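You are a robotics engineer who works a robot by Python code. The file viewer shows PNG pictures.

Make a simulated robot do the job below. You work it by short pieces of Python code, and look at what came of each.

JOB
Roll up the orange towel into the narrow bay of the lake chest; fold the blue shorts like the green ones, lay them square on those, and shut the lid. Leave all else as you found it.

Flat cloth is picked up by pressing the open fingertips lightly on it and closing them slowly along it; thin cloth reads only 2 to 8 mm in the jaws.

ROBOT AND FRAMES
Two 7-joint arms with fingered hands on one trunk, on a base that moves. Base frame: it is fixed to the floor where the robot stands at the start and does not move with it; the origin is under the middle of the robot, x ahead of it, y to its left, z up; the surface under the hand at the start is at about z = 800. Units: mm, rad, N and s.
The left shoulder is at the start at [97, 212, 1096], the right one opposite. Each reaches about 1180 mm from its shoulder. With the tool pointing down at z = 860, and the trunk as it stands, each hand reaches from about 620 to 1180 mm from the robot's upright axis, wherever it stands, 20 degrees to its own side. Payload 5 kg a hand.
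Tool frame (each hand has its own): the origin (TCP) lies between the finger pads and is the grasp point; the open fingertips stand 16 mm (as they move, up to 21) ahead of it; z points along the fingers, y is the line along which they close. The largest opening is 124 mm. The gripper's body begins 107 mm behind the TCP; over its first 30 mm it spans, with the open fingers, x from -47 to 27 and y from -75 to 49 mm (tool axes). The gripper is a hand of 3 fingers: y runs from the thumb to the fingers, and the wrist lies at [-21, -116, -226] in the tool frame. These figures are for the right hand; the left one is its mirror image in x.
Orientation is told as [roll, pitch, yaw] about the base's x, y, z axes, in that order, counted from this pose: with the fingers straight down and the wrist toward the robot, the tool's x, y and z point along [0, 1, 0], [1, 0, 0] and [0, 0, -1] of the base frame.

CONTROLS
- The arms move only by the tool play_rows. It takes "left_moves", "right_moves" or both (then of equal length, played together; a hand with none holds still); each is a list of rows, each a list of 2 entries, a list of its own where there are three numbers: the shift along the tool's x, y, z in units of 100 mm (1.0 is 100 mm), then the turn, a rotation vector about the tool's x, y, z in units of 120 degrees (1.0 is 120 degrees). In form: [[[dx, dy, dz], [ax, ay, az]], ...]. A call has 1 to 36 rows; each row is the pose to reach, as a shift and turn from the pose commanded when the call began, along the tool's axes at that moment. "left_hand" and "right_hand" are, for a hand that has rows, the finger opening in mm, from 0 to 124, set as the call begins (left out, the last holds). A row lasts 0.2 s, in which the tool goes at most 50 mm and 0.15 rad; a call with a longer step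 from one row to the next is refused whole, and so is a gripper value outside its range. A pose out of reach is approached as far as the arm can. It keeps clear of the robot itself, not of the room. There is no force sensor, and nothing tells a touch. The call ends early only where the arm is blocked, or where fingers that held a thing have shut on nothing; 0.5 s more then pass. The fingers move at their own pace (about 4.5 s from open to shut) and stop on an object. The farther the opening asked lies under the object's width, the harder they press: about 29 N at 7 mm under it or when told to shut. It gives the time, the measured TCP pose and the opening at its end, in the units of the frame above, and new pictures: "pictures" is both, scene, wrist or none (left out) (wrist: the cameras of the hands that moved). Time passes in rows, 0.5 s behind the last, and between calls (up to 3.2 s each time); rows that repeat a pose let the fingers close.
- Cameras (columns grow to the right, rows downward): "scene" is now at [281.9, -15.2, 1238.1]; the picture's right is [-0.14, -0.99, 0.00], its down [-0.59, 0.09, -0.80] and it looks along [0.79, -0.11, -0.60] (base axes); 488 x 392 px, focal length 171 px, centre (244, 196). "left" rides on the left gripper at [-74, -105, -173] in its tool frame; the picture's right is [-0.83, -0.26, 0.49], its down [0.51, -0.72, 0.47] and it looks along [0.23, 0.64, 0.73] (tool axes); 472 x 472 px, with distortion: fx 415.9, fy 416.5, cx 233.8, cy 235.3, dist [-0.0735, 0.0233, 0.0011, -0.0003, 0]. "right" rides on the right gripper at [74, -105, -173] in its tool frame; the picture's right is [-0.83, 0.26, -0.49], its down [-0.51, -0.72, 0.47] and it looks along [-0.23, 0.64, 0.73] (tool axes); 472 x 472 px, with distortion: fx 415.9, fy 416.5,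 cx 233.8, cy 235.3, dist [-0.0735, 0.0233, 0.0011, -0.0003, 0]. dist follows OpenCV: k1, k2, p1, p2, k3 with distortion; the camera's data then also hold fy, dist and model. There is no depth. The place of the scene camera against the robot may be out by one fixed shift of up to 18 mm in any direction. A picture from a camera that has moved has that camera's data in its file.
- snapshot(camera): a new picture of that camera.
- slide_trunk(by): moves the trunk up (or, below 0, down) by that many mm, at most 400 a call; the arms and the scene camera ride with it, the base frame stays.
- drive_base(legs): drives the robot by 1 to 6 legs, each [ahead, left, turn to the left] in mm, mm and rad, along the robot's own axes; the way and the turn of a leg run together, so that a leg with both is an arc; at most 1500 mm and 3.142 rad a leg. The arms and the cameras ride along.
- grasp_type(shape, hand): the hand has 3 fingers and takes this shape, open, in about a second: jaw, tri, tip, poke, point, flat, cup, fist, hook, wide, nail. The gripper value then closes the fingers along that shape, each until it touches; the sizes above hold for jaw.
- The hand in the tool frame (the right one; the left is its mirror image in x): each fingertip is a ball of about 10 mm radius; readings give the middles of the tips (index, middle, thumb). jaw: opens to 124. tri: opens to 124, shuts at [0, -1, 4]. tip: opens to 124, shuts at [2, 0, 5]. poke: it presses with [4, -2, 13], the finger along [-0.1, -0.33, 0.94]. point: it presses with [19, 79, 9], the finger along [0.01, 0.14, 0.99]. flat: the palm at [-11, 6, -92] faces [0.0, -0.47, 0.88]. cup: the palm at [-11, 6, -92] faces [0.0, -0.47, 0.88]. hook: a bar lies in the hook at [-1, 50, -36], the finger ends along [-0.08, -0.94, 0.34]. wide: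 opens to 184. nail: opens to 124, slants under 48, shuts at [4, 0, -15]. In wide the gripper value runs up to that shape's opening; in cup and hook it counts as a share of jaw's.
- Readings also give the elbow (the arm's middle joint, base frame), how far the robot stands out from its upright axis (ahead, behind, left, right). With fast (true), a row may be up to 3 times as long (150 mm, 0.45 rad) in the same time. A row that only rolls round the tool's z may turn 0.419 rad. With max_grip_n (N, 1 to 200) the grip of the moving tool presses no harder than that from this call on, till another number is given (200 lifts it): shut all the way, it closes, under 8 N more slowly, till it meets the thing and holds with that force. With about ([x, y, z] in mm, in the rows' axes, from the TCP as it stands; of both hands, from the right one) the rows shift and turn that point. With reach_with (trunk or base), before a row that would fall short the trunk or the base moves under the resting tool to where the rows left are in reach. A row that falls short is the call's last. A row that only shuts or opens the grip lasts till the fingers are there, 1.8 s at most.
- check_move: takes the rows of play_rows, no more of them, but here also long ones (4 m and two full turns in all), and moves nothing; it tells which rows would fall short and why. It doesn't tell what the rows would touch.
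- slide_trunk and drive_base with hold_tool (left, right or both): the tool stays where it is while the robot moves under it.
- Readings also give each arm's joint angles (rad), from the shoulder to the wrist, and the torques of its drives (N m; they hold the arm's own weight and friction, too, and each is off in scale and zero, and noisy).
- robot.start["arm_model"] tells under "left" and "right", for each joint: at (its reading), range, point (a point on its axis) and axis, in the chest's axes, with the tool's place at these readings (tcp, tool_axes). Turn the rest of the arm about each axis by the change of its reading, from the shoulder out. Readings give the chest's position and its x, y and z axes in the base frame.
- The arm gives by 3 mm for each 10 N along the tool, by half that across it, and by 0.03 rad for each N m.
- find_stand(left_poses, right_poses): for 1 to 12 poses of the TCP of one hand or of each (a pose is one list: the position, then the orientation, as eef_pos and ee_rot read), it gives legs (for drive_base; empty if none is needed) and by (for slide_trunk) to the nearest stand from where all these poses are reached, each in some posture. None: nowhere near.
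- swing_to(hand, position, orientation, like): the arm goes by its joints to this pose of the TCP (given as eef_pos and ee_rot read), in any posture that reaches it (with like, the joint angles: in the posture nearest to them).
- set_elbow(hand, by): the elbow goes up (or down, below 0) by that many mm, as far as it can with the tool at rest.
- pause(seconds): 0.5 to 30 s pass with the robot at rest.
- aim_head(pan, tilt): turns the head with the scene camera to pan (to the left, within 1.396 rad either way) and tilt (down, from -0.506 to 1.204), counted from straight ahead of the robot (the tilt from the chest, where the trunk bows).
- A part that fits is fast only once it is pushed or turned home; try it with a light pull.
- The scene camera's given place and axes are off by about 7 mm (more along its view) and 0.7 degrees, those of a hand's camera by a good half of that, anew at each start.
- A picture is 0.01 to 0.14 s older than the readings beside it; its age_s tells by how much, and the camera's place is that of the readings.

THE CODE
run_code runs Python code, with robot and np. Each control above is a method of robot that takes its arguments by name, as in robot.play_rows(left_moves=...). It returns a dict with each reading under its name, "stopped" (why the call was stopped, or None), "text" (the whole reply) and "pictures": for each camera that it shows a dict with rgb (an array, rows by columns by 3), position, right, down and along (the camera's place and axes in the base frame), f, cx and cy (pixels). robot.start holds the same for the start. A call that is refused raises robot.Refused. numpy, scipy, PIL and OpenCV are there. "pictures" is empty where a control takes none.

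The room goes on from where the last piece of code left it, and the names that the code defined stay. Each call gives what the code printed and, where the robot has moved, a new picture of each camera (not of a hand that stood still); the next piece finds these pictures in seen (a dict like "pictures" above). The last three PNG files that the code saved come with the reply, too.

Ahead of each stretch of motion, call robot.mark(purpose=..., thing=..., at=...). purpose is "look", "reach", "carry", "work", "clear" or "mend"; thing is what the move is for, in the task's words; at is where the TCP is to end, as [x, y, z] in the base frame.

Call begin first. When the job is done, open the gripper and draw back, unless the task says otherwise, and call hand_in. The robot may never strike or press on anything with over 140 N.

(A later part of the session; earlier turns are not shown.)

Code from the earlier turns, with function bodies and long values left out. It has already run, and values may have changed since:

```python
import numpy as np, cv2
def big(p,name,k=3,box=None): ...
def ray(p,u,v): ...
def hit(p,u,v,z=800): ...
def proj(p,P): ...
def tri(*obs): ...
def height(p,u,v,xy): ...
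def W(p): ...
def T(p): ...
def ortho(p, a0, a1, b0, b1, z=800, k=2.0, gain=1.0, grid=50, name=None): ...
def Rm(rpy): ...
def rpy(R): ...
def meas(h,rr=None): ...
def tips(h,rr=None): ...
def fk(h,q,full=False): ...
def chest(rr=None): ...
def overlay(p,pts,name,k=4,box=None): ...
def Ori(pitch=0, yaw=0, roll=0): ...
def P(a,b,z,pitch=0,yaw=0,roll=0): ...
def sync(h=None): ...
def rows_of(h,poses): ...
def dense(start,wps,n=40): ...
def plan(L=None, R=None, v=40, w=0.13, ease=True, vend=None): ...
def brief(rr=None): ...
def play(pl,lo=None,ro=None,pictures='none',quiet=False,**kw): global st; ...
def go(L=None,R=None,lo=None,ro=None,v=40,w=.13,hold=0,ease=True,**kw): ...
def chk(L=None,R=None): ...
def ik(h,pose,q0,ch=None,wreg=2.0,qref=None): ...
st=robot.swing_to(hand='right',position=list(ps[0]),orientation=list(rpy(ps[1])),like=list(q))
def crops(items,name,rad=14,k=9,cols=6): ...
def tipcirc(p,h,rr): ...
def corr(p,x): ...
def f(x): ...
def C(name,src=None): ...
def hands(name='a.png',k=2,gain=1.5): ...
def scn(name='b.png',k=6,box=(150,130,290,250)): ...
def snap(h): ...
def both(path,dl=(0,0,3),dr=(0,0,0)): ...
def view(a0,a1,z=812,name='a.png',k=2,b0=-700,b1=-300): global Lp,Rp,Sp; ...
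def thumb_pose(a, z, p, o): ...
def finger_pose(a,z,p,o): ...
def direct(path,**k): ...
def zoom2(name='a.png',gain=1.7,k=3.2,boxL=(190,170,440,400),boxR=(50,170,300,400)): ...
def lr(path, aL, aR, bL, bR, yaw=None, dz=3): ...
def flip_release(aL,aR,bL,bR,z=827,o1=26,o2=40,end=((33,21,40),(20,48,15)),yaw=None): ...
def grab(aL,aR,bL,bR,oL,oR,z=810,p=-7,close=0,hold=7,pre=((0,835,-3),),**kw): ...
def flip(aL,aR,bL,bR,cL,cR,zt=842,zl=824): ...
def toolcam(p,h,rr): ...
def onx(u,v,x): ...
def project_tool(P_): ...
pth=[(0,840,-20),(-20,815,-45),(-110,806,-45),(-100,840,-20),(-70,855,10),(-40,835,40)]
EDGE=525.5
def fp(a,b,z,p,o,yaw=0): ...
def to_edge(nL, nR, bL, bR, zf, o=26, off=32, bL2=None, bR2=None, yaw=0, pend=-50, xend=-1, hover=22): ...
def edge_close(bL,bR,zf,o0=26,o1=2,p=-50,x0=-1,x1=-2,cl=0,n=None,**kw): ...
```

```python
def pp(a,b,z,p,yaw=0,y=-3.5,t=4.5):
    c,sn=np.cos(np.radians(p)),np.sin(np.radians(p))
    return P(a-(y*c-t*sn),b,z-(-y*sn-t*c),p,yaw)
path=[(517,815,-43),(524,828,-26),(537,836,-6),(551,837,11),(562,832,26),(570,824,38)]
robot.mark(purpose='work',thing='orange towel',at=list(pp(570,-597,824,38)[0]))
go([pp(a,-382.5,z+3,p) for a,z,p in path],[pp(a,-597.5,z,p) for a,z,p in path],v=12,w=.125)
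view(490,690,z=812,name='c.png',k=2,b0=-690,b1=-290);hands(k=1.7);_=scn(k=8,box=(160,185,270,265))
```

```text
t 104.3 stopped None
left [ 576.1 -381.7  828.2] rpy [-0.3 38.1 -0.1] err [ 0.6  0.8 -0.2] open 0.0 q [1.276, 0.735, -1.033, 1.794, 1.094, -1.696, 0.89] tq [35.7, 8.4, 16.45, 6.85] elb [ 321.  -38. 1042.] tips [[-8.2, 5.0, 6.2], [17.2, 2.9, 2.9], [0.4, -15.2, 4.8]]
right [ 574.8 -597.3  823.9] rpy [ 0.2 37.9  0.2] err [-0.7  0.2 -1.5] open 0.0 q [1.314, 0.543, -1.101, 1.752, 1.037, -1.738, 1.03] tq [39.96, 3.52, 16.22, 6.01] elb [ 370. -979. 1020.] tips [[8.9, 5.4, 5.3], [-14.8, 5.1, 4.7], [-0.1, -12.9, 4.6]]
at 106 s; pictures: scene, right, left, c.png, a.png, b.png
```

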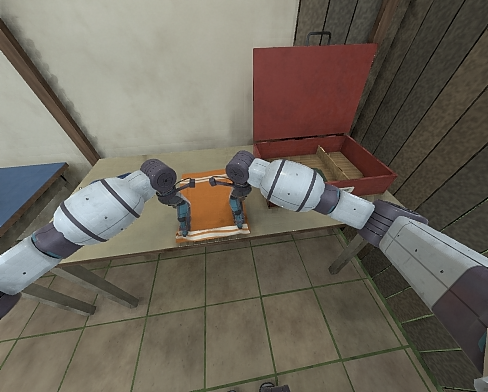

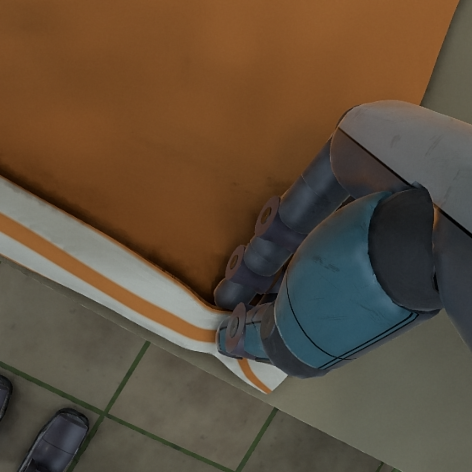

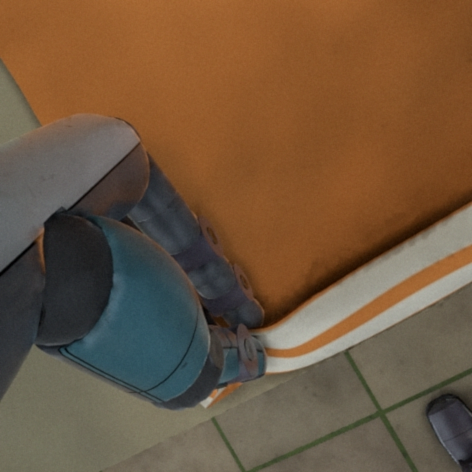

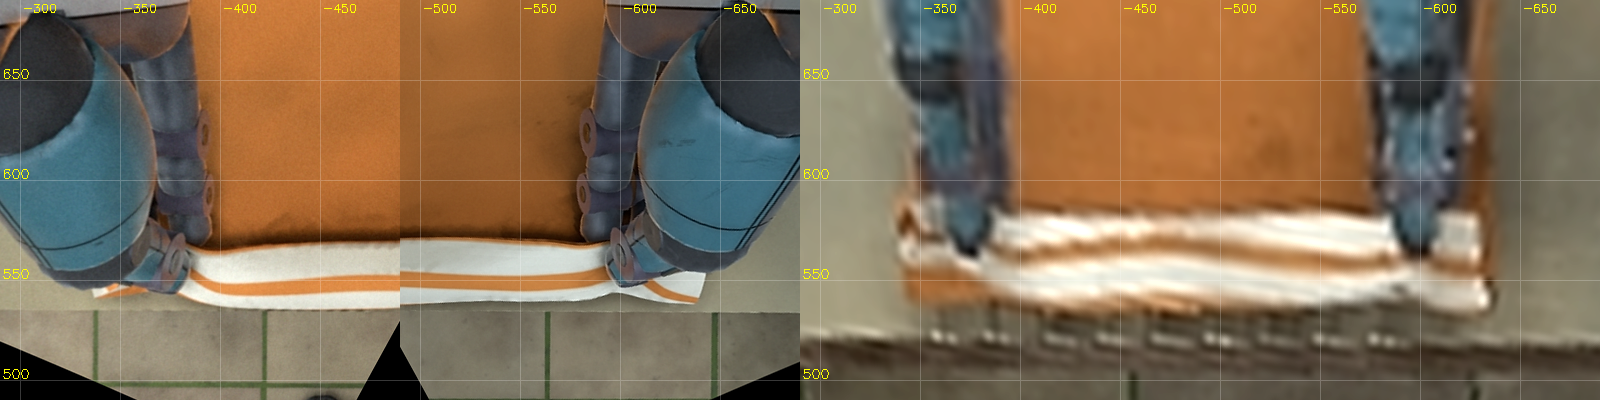

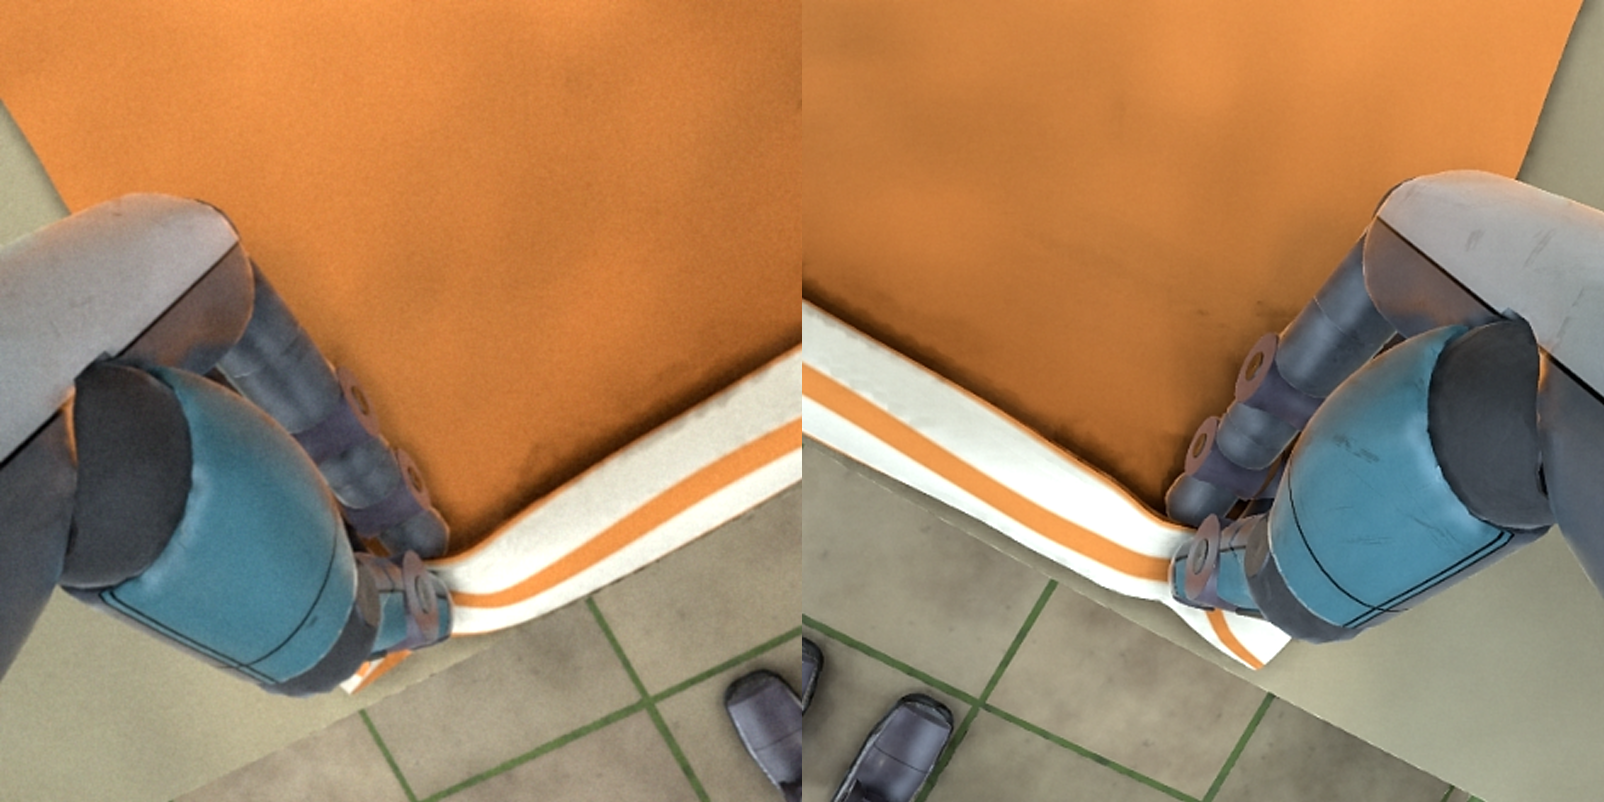

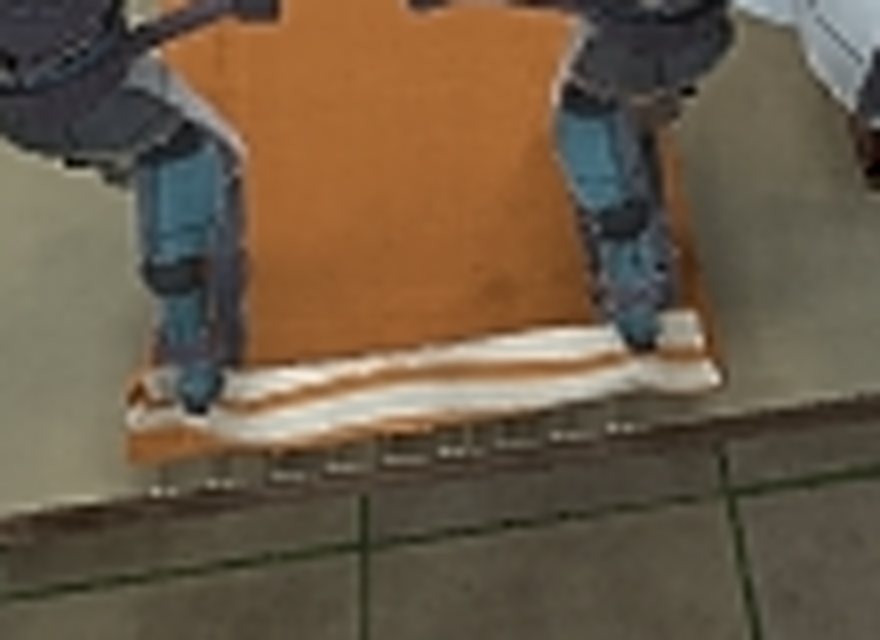

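```python
def let_go(a,z,p,bL,bR,o=26,aL=None):
    aL=a if aL is None else aL
    robot.mark(purpose='work',thing='orange towel',at=list(pp(a+18,bR,z+36,10)[0]))
    pr=[(3,1,0),(5,3,-1),(7,6,-2),(10,9,-4),(15,13,-7),(22,19,-12),(27,27,-18),(26,35,-24),(22,40,-30)]
    return play(dict(left=[pp(aL+x,bL,z+3+dz,p+dp) for x,dz,dp in pr],right=[pp(a+x,bR,z+dz,p+dp) for x,dz,dp in pr]),lo=o,ro=o)
let_go(571,824,38,-382.5,-597.5)
view(490,690,z=812,name='c.png',k=2,b0=-690,b1=-290);hands(k=1.7);_=scn(k=8,box=(160,165,270,265))
```

```text
t 108.9 stopped None
left [ 598.  -381.8  870.6] rpy [-0.3  8.1 -0.2] err [ 0.9  0.7 -0.4] open 27.8 q [1.22, 0.871, -1.03, 2.112, 0.682, -1.475, 1.056] tq [31.22, 10.32, 16.44, 6.85] elb [ 276.   10. 1056.] tips [[-8.3, 21.7, 5.3], [15.9, 23.0, 5.3], [0.1, -24.6, 2.6]]
right [ 596.7 -596.9  866.6] rpy [-0.2  7.9  0.1] err [-0.4  0.6 -1.4] open 27.3 q [1.306, 0.648, -1.155, 2.065, 0.599, -1.606, 1.189] tq [36.11, 5.39, 16.5, 6.4] elb [  347. -1021.  1031.] tips [[8.6, 22.9, 5.7], [-16.3, 23.1, 5.3], [0.6, -23.8, 2.2]]
at 109 s; pictures: scene, right, left, c.png, a.png, b.png
```

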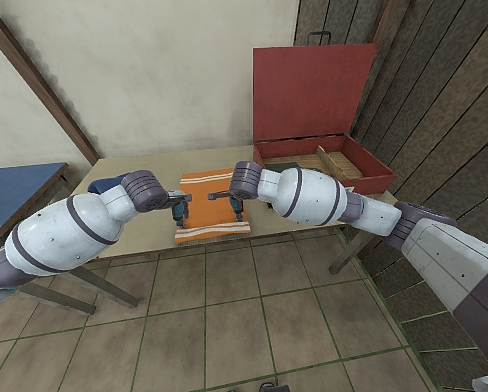

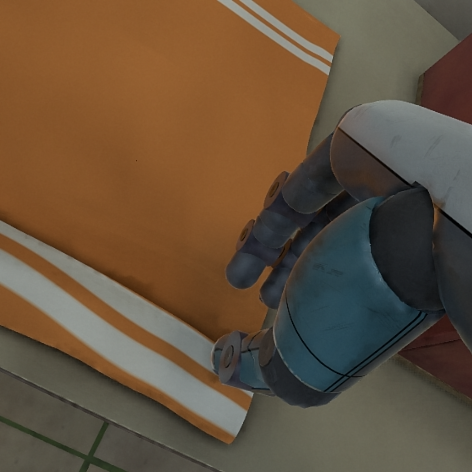

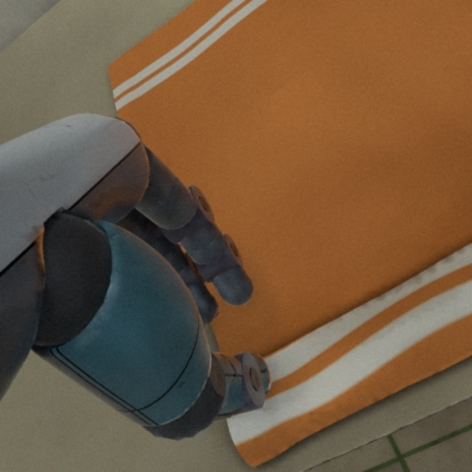

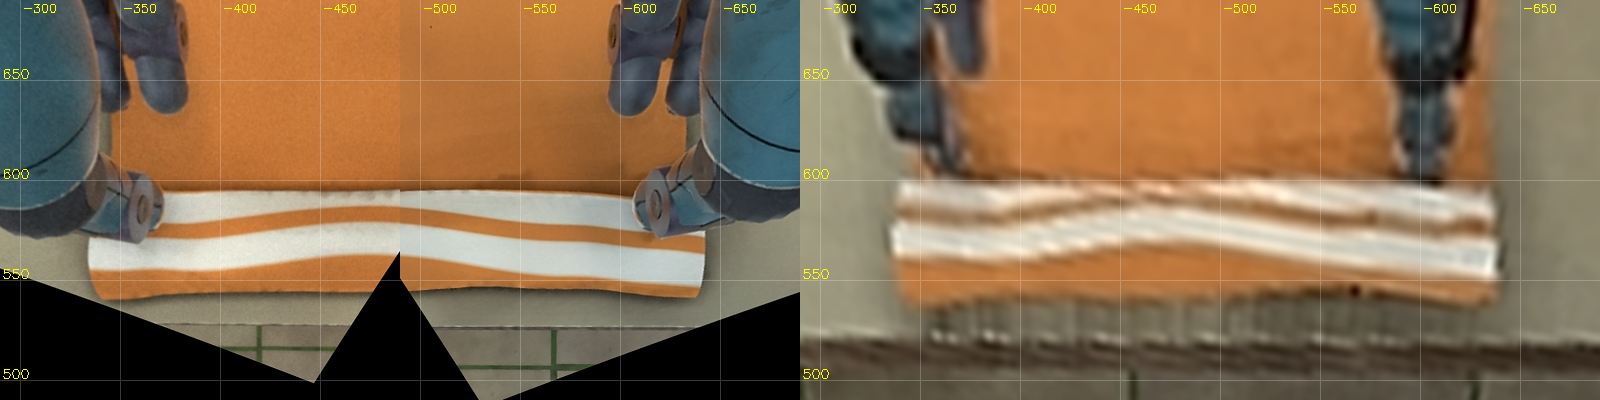

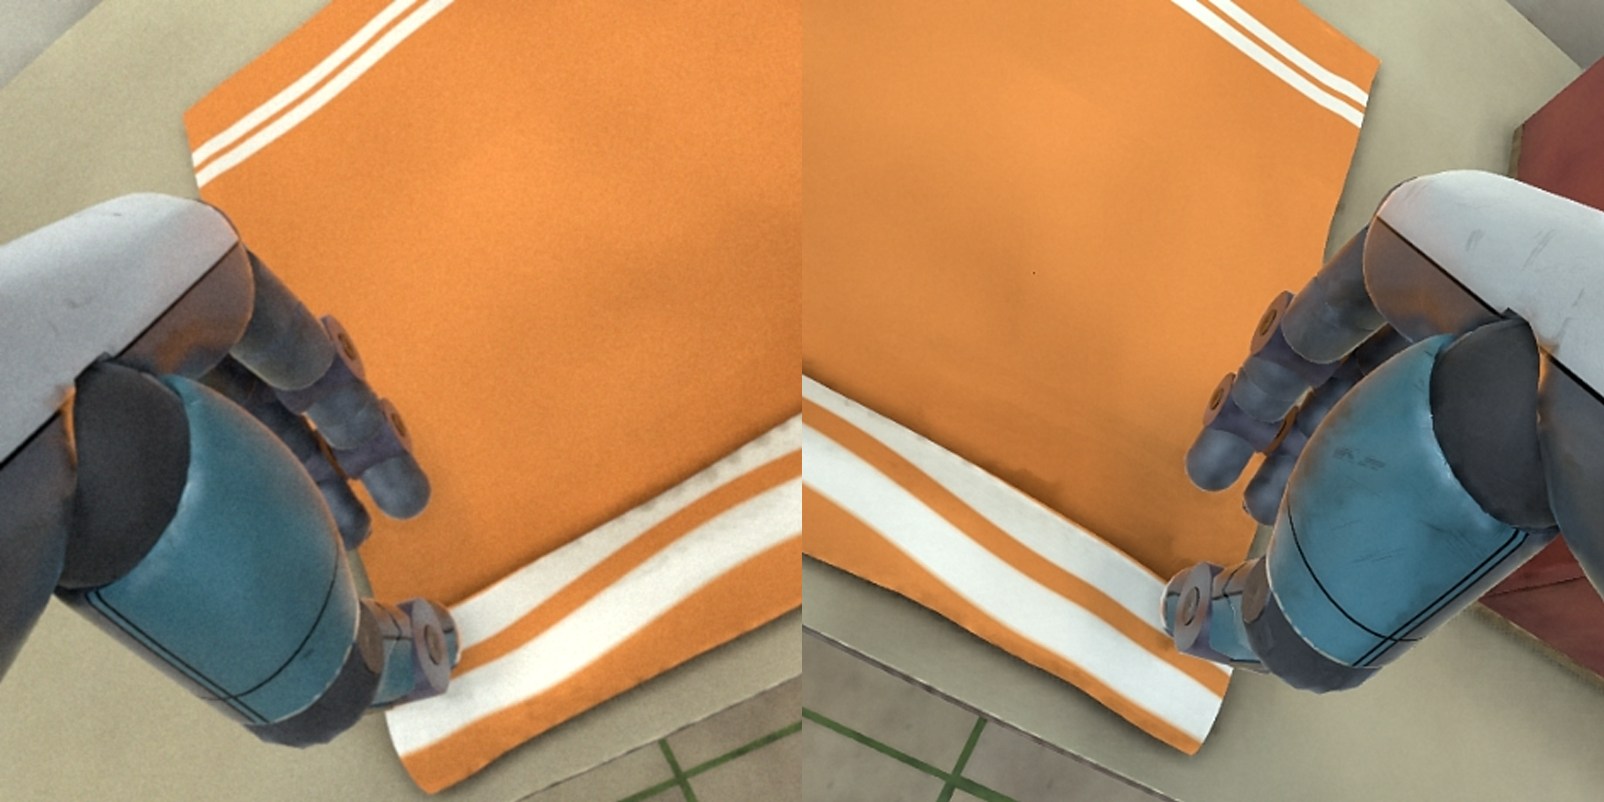

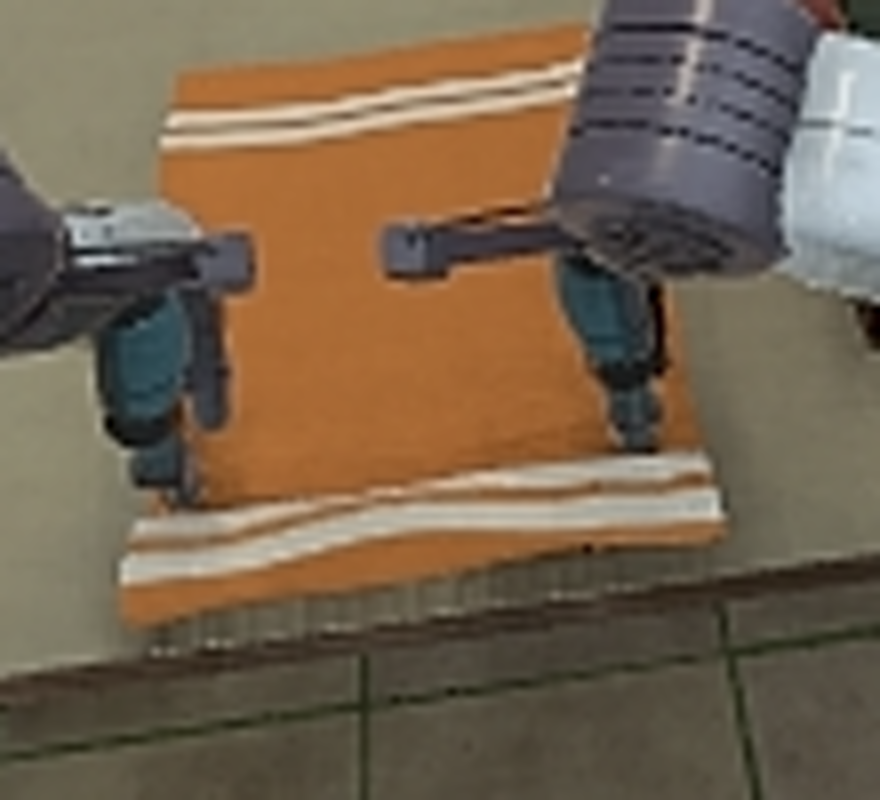

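```python
to_edge(543,545,-383,-597,811.0,off=33,hover=18)
edge_close(-383,-597,811.6,o1=3)
view(470,700,z=804,name='c.png',k=2,b0=-690,b1=-290);zoom2(gain=1.6,boxL=(170,200,420,430),boxR=(60,200,310,430))
```

```text
t 110.6 stopped None
left [ 553.7 -383.4  821.3] rpy [-0.1 -0.4 -0.2] err [ 0.2 -0.4  2.3] open 27.8 q [1.077, 0.934, -1.096, 2.229, 0.393, -1.365, 1.189] tq [24.38, 13.01, 12.84, 7.41] elb [ 228.   29. 1038.] tips [[-8.3, 21.7, 5.3], [15.9, 23.0, 5.3], [0.1, -24.6, 2.6]]
right [ 555.3 -597.5  819. ] rpy [-0.3 -0.4  0.1] err [-0.2 -0.5  3. ] open 27.5 q [1.196, 0.693, -1.25, 2.171, 0.323, -1.543, 1.297] tq [27.75, 6.44, 12.54, 6.53] elb [  308. -1039.  1004.] tips [[7.6, 23.2, 5.7], [-16.1, 21.6, 4.2], [0.6, -23.8, 2.2]]
t 113.3 stopped None
left [ 506.3 -382.9  801.5] rpy [ -0.4 -49.9  -0.1] err [0.1 0.1 1.5] open 26.5 q [0.642, 0.96, -1.232, 2.213, -1.084, -1.225, 1.78] tq [14.32, 15.85, 8.47, 11.61] elb [103.  36. 982.] tips [[-8.3, 21.7, 5.3], [16.1, 21.7, 4.4], [0.1, -24.6, 2.6]]
right [ 504.8 -596.6  798.1] rpy [ -0.1 -50.    0.3] err [-1.4  0.4  1.1] open 26.7 q [0.927, 0.728, -1.573, 2.157, -1.018, -1.492, 1.691] tq [18.3, 8.12, 8.67, 10.18] elb [  212. -1051.   941.] tips [[9.4, 22.6, 5.2], [-15.3, 21.6, 4.9], [0.6, -23.8, 2.2]]
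t 115.4 stopped None
left [ 511.7 -383.9  811.8] rpy [ -0.4 -50.1   0.3] err [-0.9 -0.9  2.4] open 0.0 q [0.649, 0.958, -1.22, 2.225, -1.065, -1.227, 1.759] tq [13.38, 18.51, 8.21, 9.54] elb [106.  36. 982.] tips [[-6.8, 10.5, 5.9], [15.6, 9.5, 6.2], [0.7, -11.1, 3.4]]
right [ 511.3 -596.2  807.7] rpy [  0.1 -50.    0.3] err [-1.3  0.8  1.3] open 0.0 q [0.935, 0.731, -1.557, 2.169, -1.0, -1.485, 1.679] tq [18.98, 10.37, 8.11, 9.25] elb [  215. -1053.   943.] tips [[6.9, 9.8, 6.2], [-15.8, 8.9, 5.0], [-1.2, -12.7, 3.0]]
at 115 s; pictures: scene, right, left, c.png, a.png
```

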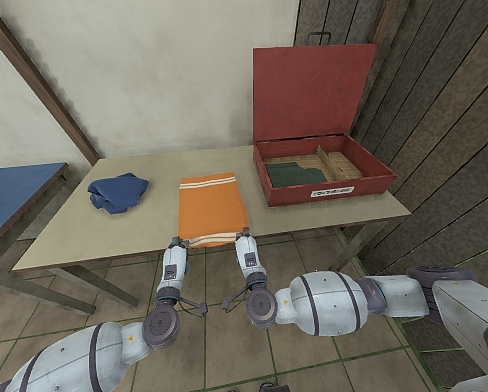

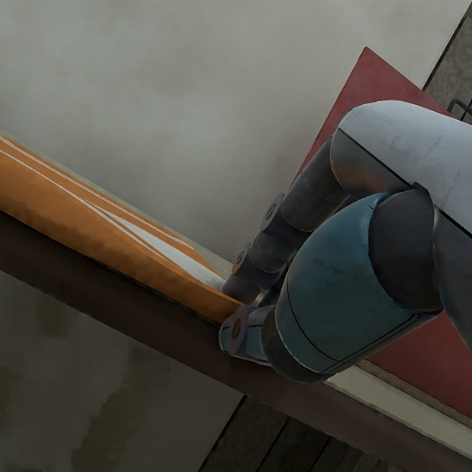

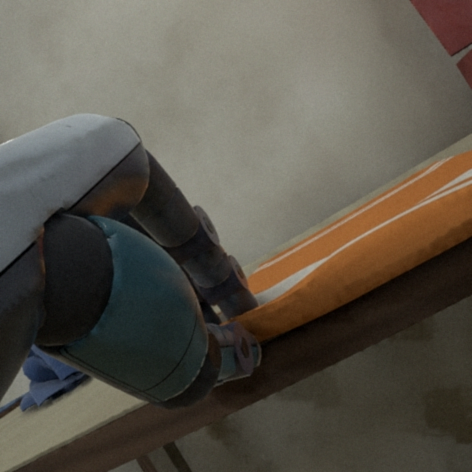

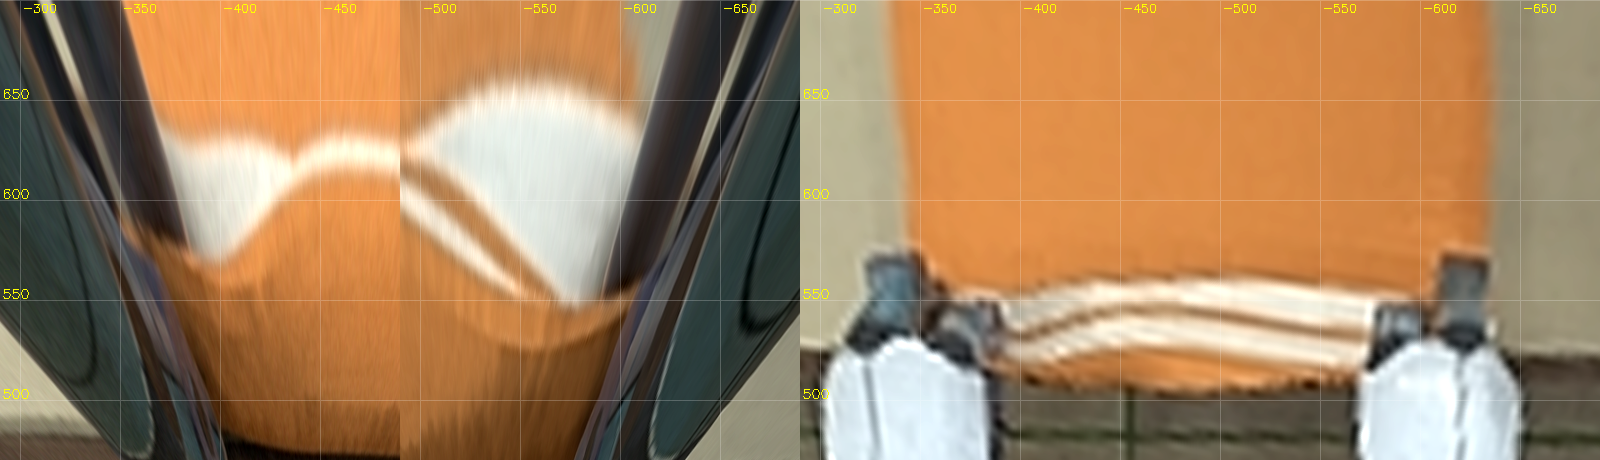

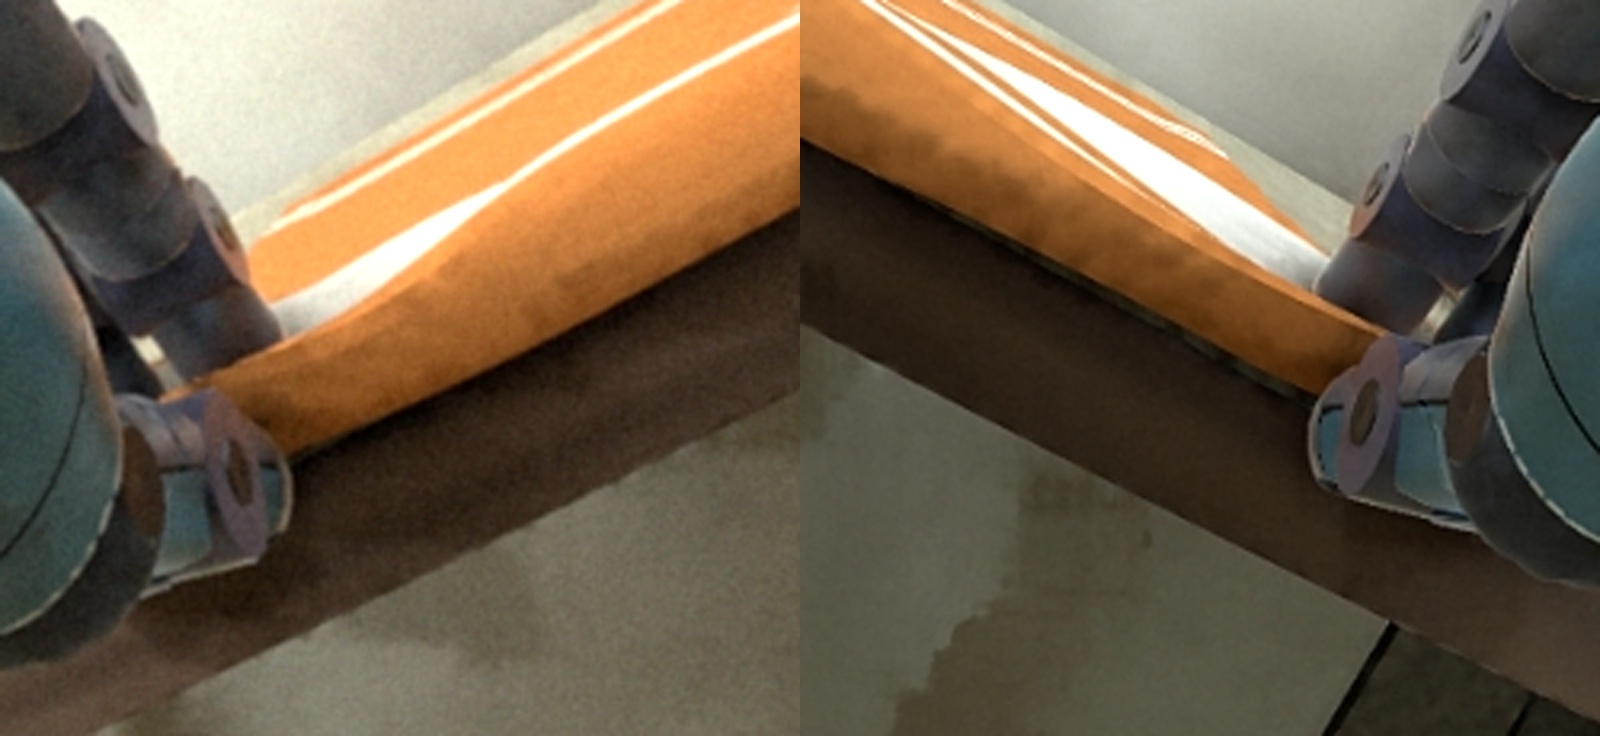

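```python
def turn_over(aF,zF,bL=-382.5,bR=-597.5,aFL=None,z0=805,top=13):
    aFL=aF if aFL is None else aFL
    def pth(aF):
        d=aF-516
        return [(517,z0+12,-43),(516+.15*d,zF+4,-26),(516+.39*d,zF+top-1,-6),(516+.65*d,zF+top,11),(516+.85*d,zF+8,26),(aF,zF,38)]
    robot.mark(purpose='work',thing='orange towel',at=list(pp(aF,bR,zF,38)[0]))
    go([pp(a,bL,z+3,p) for a,z,p in pth(aFL)],[pp(a,bR,z,p) for a,z,p in pth(aF)],v=14,w=.135,quiet=True)
    let_go(aF+1,zF,38,bL,bR,aL=aFL+1)
turn_over(574,827)
view(490,690,z=815,name='c.png',k=2,b0=-690,b1=-290);_=scn(k=8,box=(160,165,270,265))
```

```text
t 120.9 stopped None
left [ 601.7 -381.8  873.6] rpy [-0.1  8.  -0.2] err [ 0.6  0.7 -0.4] open 28.6 q [1.222, 0.864, -1.019, 2.108, 0.684, -1.484, 1.045] tq [31.7, 9.29, 17.17, 6.37] elb [ 278.    8. 1055.] tips [[-9.3, 23.6, 4.9], [15.5, 22.6, 4.7], [0.1, -23.9, 2.9]]
right [ 601.1 -596.8  869.5] rpy [0.1 8.1 0.1] err [-0.   0.7 -1.5] open 27.8 q [1.299, 0.642, -1.134, 2.058, 0.604, -1.607, 1.175] tq [36.64, 4.57, 16.87, 6.11] elb [  347. -1020.  1028.] tips [[8.0, 22.1, 4.8], [-16.3, 21.8, 4.8], [0.3, -23.8, 3.5]]
at 121 s; pictures: scene, right, left, c.png, b.png
```

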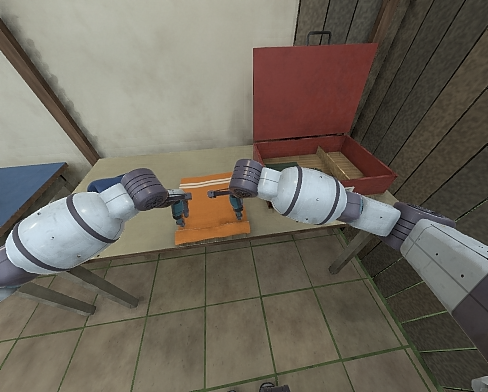

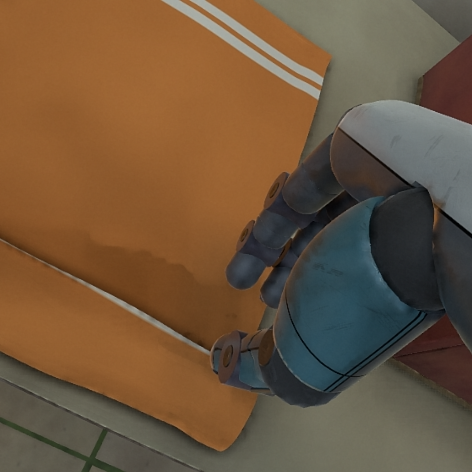

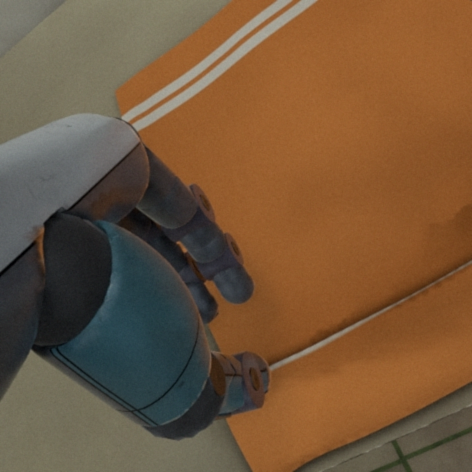

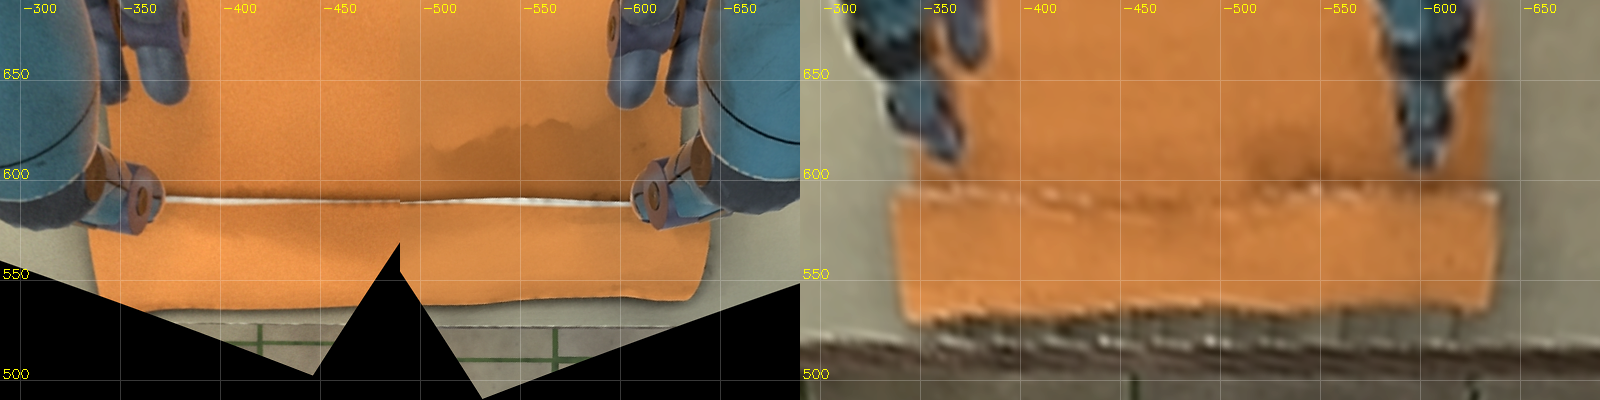

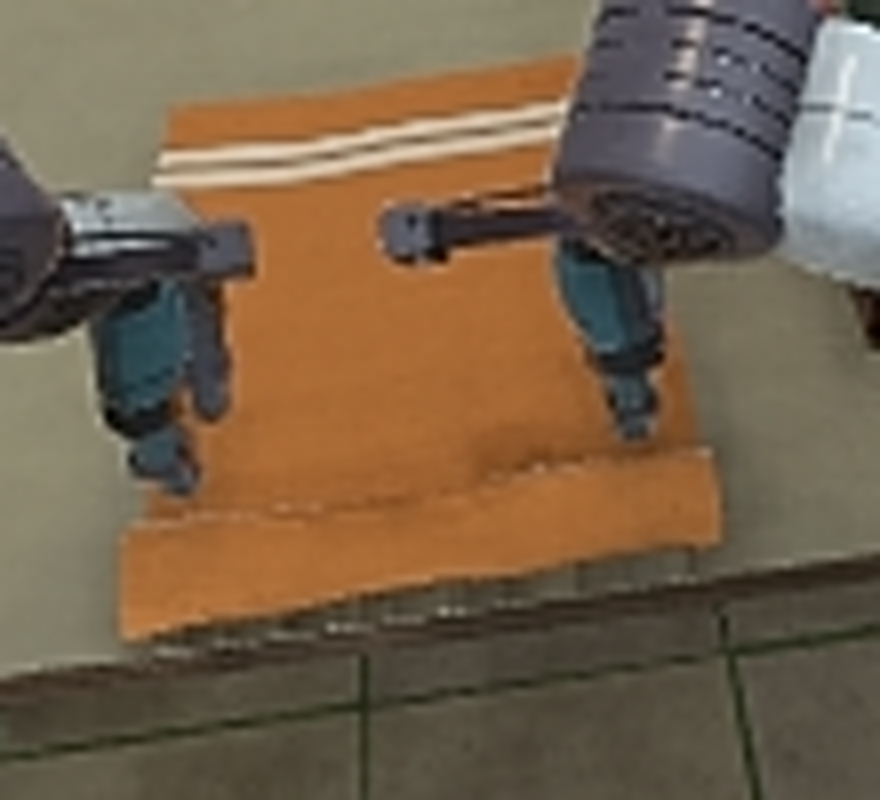

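```python
def to_edge(nL,nR,bL,bR,zf,o=26,off=32,pend=-50,xend=-1,hover=20,p0=0):
    robot.mark(purpose='work',thing='orange towel',at=list(fp(EDGE+xend,bR,zf,pend,o)[0]))
    def pth(n,b,z):
        a0=n+off; a1=EDGE+xend
        return [fp(a0,b,z+hover,p0+1,o),fp(a0,b,z+6,p0,o),fp(a0,b,z,p0,o)]+[fp(a0+(a1-a0)*f,b,z,p0+(pend-p0)*g,o) for f,g in ((.25,.06),(.5,.32),(.75,.64),(1,1))]
    go(pth(nL,bL,zf+3),pth(nR,bR,zf),lo=o,ro=o,v=[25,14,7,12,12,12,12],w=.12)
to_edge(535,541,-383,-597,814.5,off=35)
edge_close(-383,-597,815,o1=4)
view(470,700,z=804,name='c.png',k=2,b0=-690,b1=-290);zoom2(gain=1.6,boxL=(170,200,420,430),boxR=(60,200,310,430))
```

```text
t 124.2 stopped None
left [ 506.1 -383.   804.6] rpy [ -0.4 -49.9   0.2] err [-0.1  0.   1.1] open 27.8 q [0.632, 0.958, -1.218, 2.218, -1.08, -1.225, 1.77] tq [13.32, 16.11, 7.7, 11.51] elb [100.  36. 981.] tips [[-9.8, 22.2, 4.7], [15.5, 22.6, 4.7], [0.1, -23.9, 2.9]]
right [ 505.1 -596.7  801.2] rpy [ -0.1 -50.    0.3] err [-1.1  0.3  0.7] open 27.3 q [0.906, 0.73, -1.546, 2.162, -1.021, -1.478, 1.679] tq [18.27, 8.5, 8.37, 10.68] elb [  206. -1052.   938.] tips [[9.3, 21.9, 6.1], [-15.0, 23.2, 5.4], [0.3, -23.8, 3.5]]
t 126.1 stopped None
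left [ 511.7 -383.8  813.4] rpy [ -0.2 -50.    0.1] err [-0.6 -0.8  1. ] open 3.5 q [0.654, 0.96, -1.222, 2.231, -1.059, -1.229, 1.756] tq [14.07, 17.43, 8.72, 10.5] elb [107.  36. 983.] tips [[-6.7, 9.3, 4.6], [16.0, 9.1, 4.6], [0.3, -12.0, 3.1]]
right [ 510.3 -595.7  810.5] rpy [ -0.1 -50.    0.4] err [-1.9  1.3  1.1] open 0.0 q [0.925, 0.731, -1.545, 2.175, -1.002, -1.482, 1.665] tq [19.37, 10.32, 8.17, 8.6] elb [  212. -1052.   941.] tips [[5.9, 8.7, 5.6], [-15.9, 7.6, 4.9], [-1.0, -11.3, 3.5]]
at 126 s; pictures: scene, right, left, c.png, a.png
```

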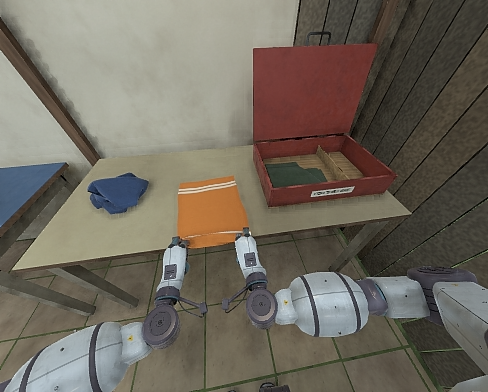

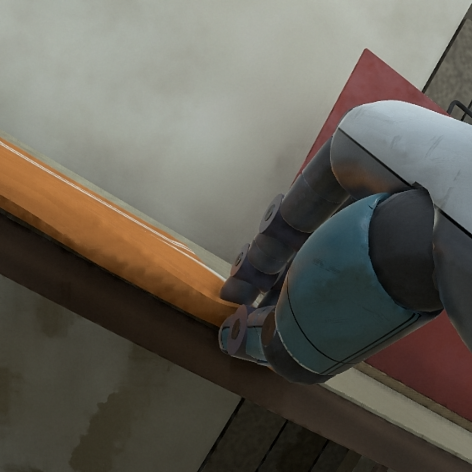

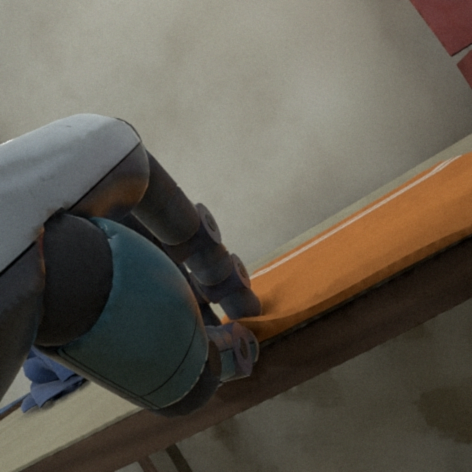

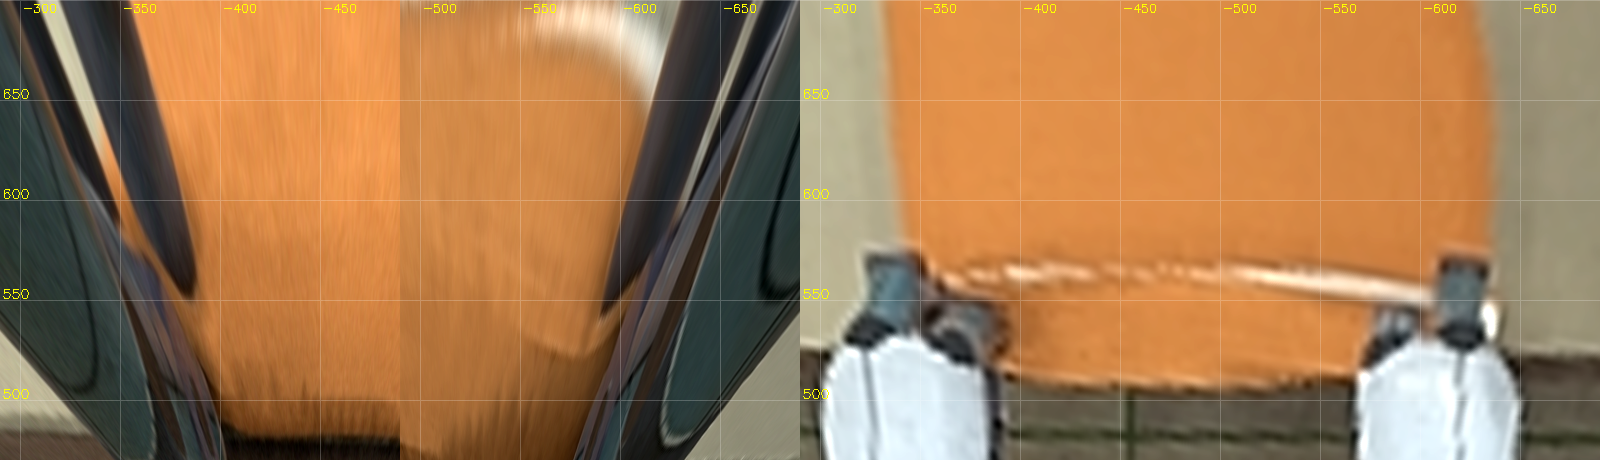

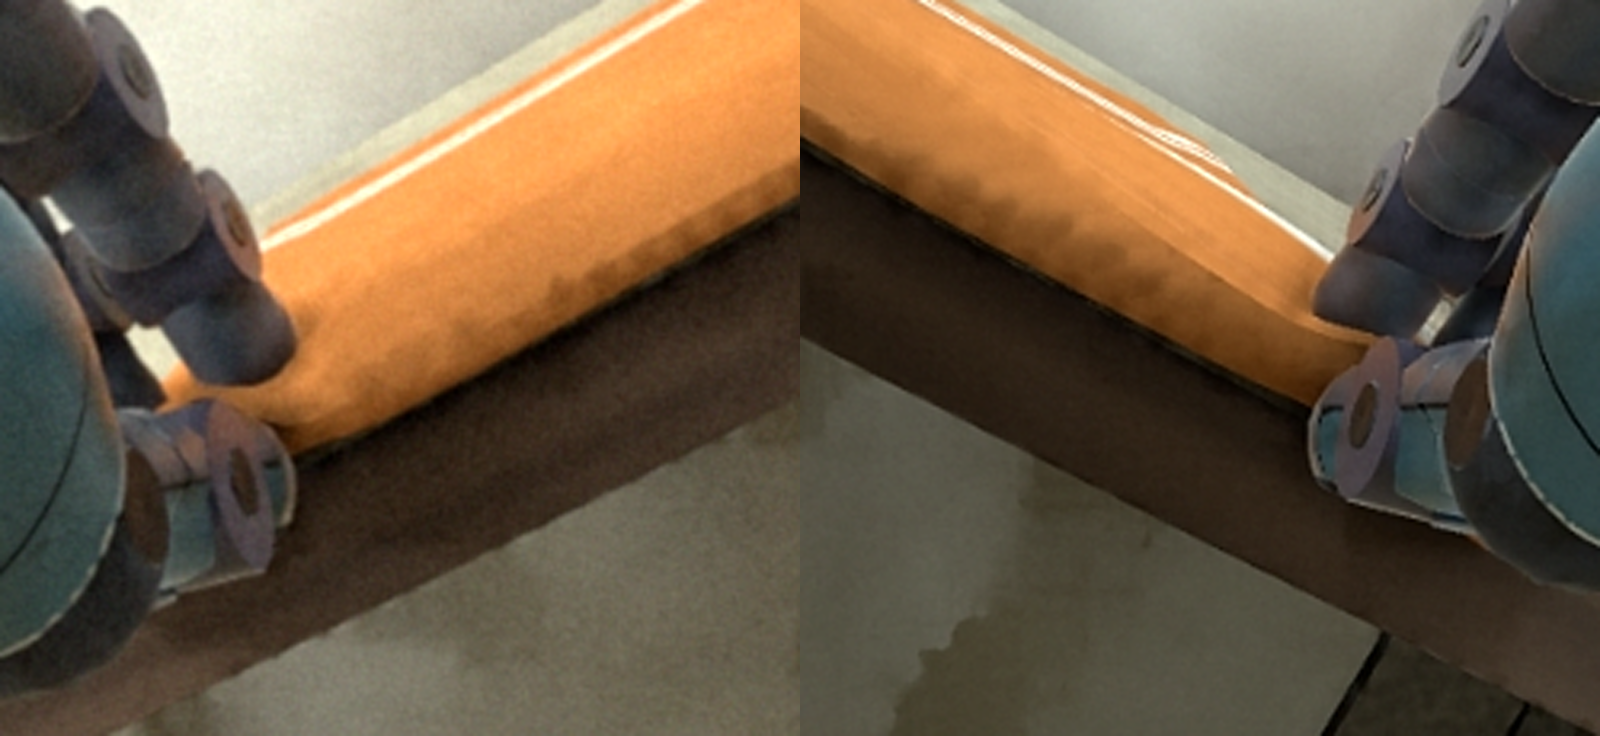

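```python
def turn_only(aF,zF,bL=-382.5,bR=-597.5,aFL=None,z0=805,top=13,a0=516,pF=38):
    aFL=aF if aFL is None else aFL
    def pth(aF):
        d=aF-a0
        return [(a0+1,z0+12,-43),(a0+.15*d,zF+4,-26),(a0+.39*d,zF+top-1,-6),(a0+.65*d,zF+top,11),(a0+.85*d,zF+8,pF-12),(aF,zF,pF)]
    robot.mark(purpose='work',thing='orange towel',at=list(pp(aF,bR,zF,pF)[0]))
    go([pp(a,bL,z+3,p) for a,z,p in pth(aFL)],[pp(a,bR,z,p) for a,z,p in pth(aF)],v=14,w=.135)
turn_only(578,830,aFL=582,z0=808)
view(490,690,z=818,name='c.png',k=2,b0=-690,b1=-290);_=scn(k=8,box=(160,165,270,265))
```

```text
t 130.0 stopped None
left [ 588.2 -382.1  834. ] rpy [-0.1 38.   0.1] err [ 0.7  0.4 -0.4] open 0.0 q [1.29, 0.717, -1.025, 1.766, 1.093, -1.71, 0.873] tq [37.12, 8.49, 16.96, 5.67] elb [ 328.  -45. 1043.] tips [[-8.0, 7.9, 6.1], [13.7, 5.6, 4.9], [0.1, -10.8, 3.1]]
right [ 582.7 -597.   830.8] rpy [ 0.  38.2  0.1] err [-0.9  0.5 -0.6] open 0.0 q [1.311, 0.525, -1.07, 1.733, 1.03, -1.766, 1.009] tq [39.88, 5.11, 15.26, 6.78] elb [ 372. -972. 1017.] tips [[8.1, 6.6, 4.8], [-14.0, 5.6, 4.8], [-0.3, -13.3, 4.3]]
at 130 s; pictures: scene, right, left, c.png, b.png
```

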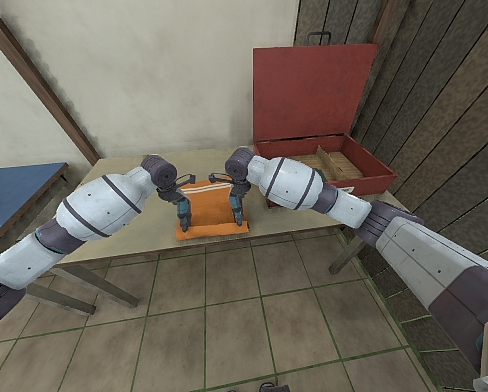

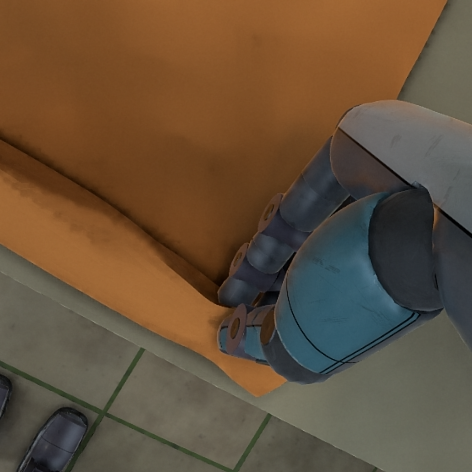

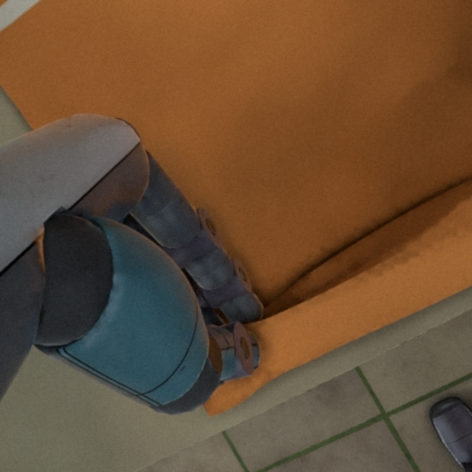

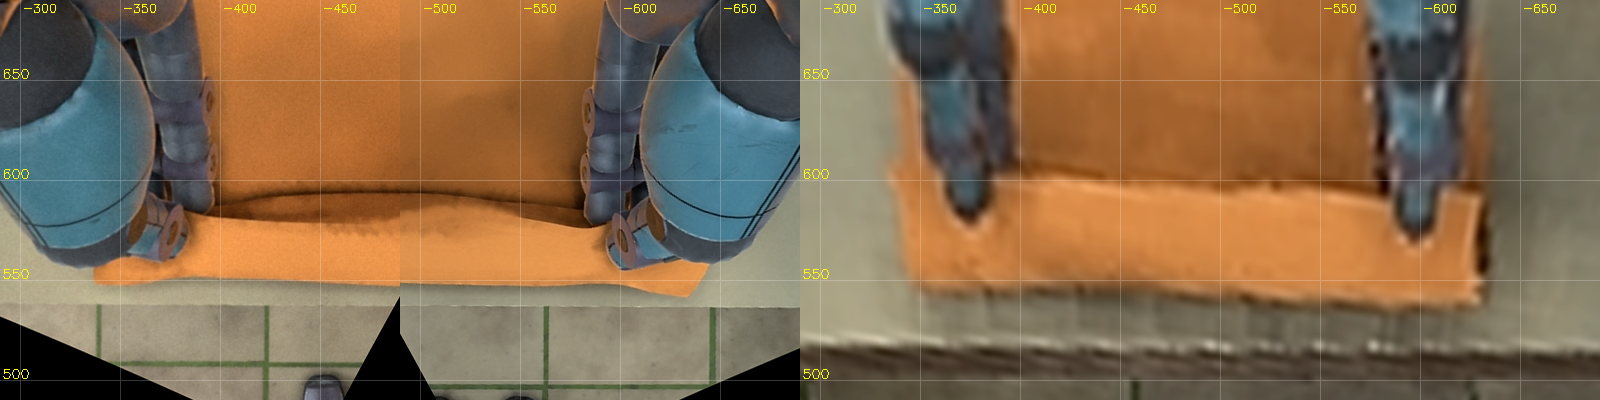

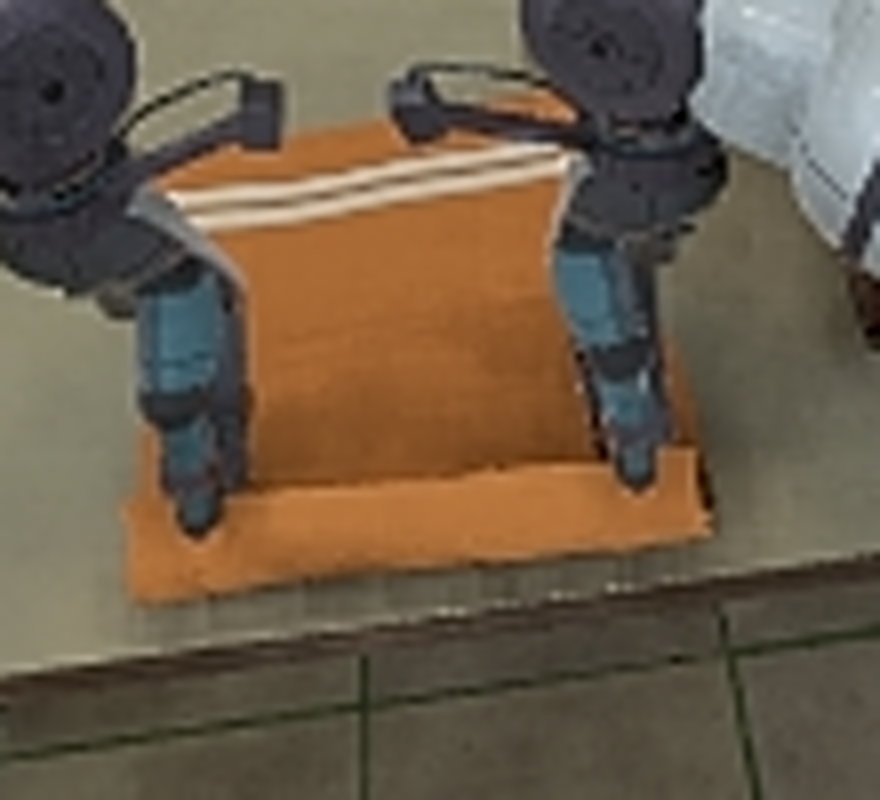

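```python
let_go(579,830,38,-382.5,-597.5,aL=583,o=30)
view(490,920,z=815,name='c.png',k=2,b0=-690,b1=-290);_=scn(k=8,box=(160,165,270,265))
```

```text
t 133.0 stopped None
left [ 609.4 -382.6  877. ] rpy [-0.1  8.  -0.1] err [ 0.4 -0.1  0. ] open 31.3 q [1.23, 0.855, -1.019, 2.089, 0.689, -1.484, 1.038] tq [32.39, 9.68, 16.99, 6.78] elb [ 282.    5. 1056.] tips [[-9.1, 24.7, 4.9], [15.6, 25.3, 5.4], [-1.2, -26.1, 3.6]]
right [ 604.7 -597.5  872.9] rpy [-0.3  8.2  0.2] err [-0.4 -0.  -1.1] open 30.0 q [1.299, 0.634, -1.126, 2.049, 0.606, -1.618, 1.162] tq [36.71, 4.43, 16.08, 5.7] elb [  348. -1017.  1029.] tips [[8.7, 25.2, 5.0], [-15.8, 25.4, 5.4], [-0.1, -26.0, 3.8]]
at 133 s; pictures: scene, right, left, c.png, b.png
```

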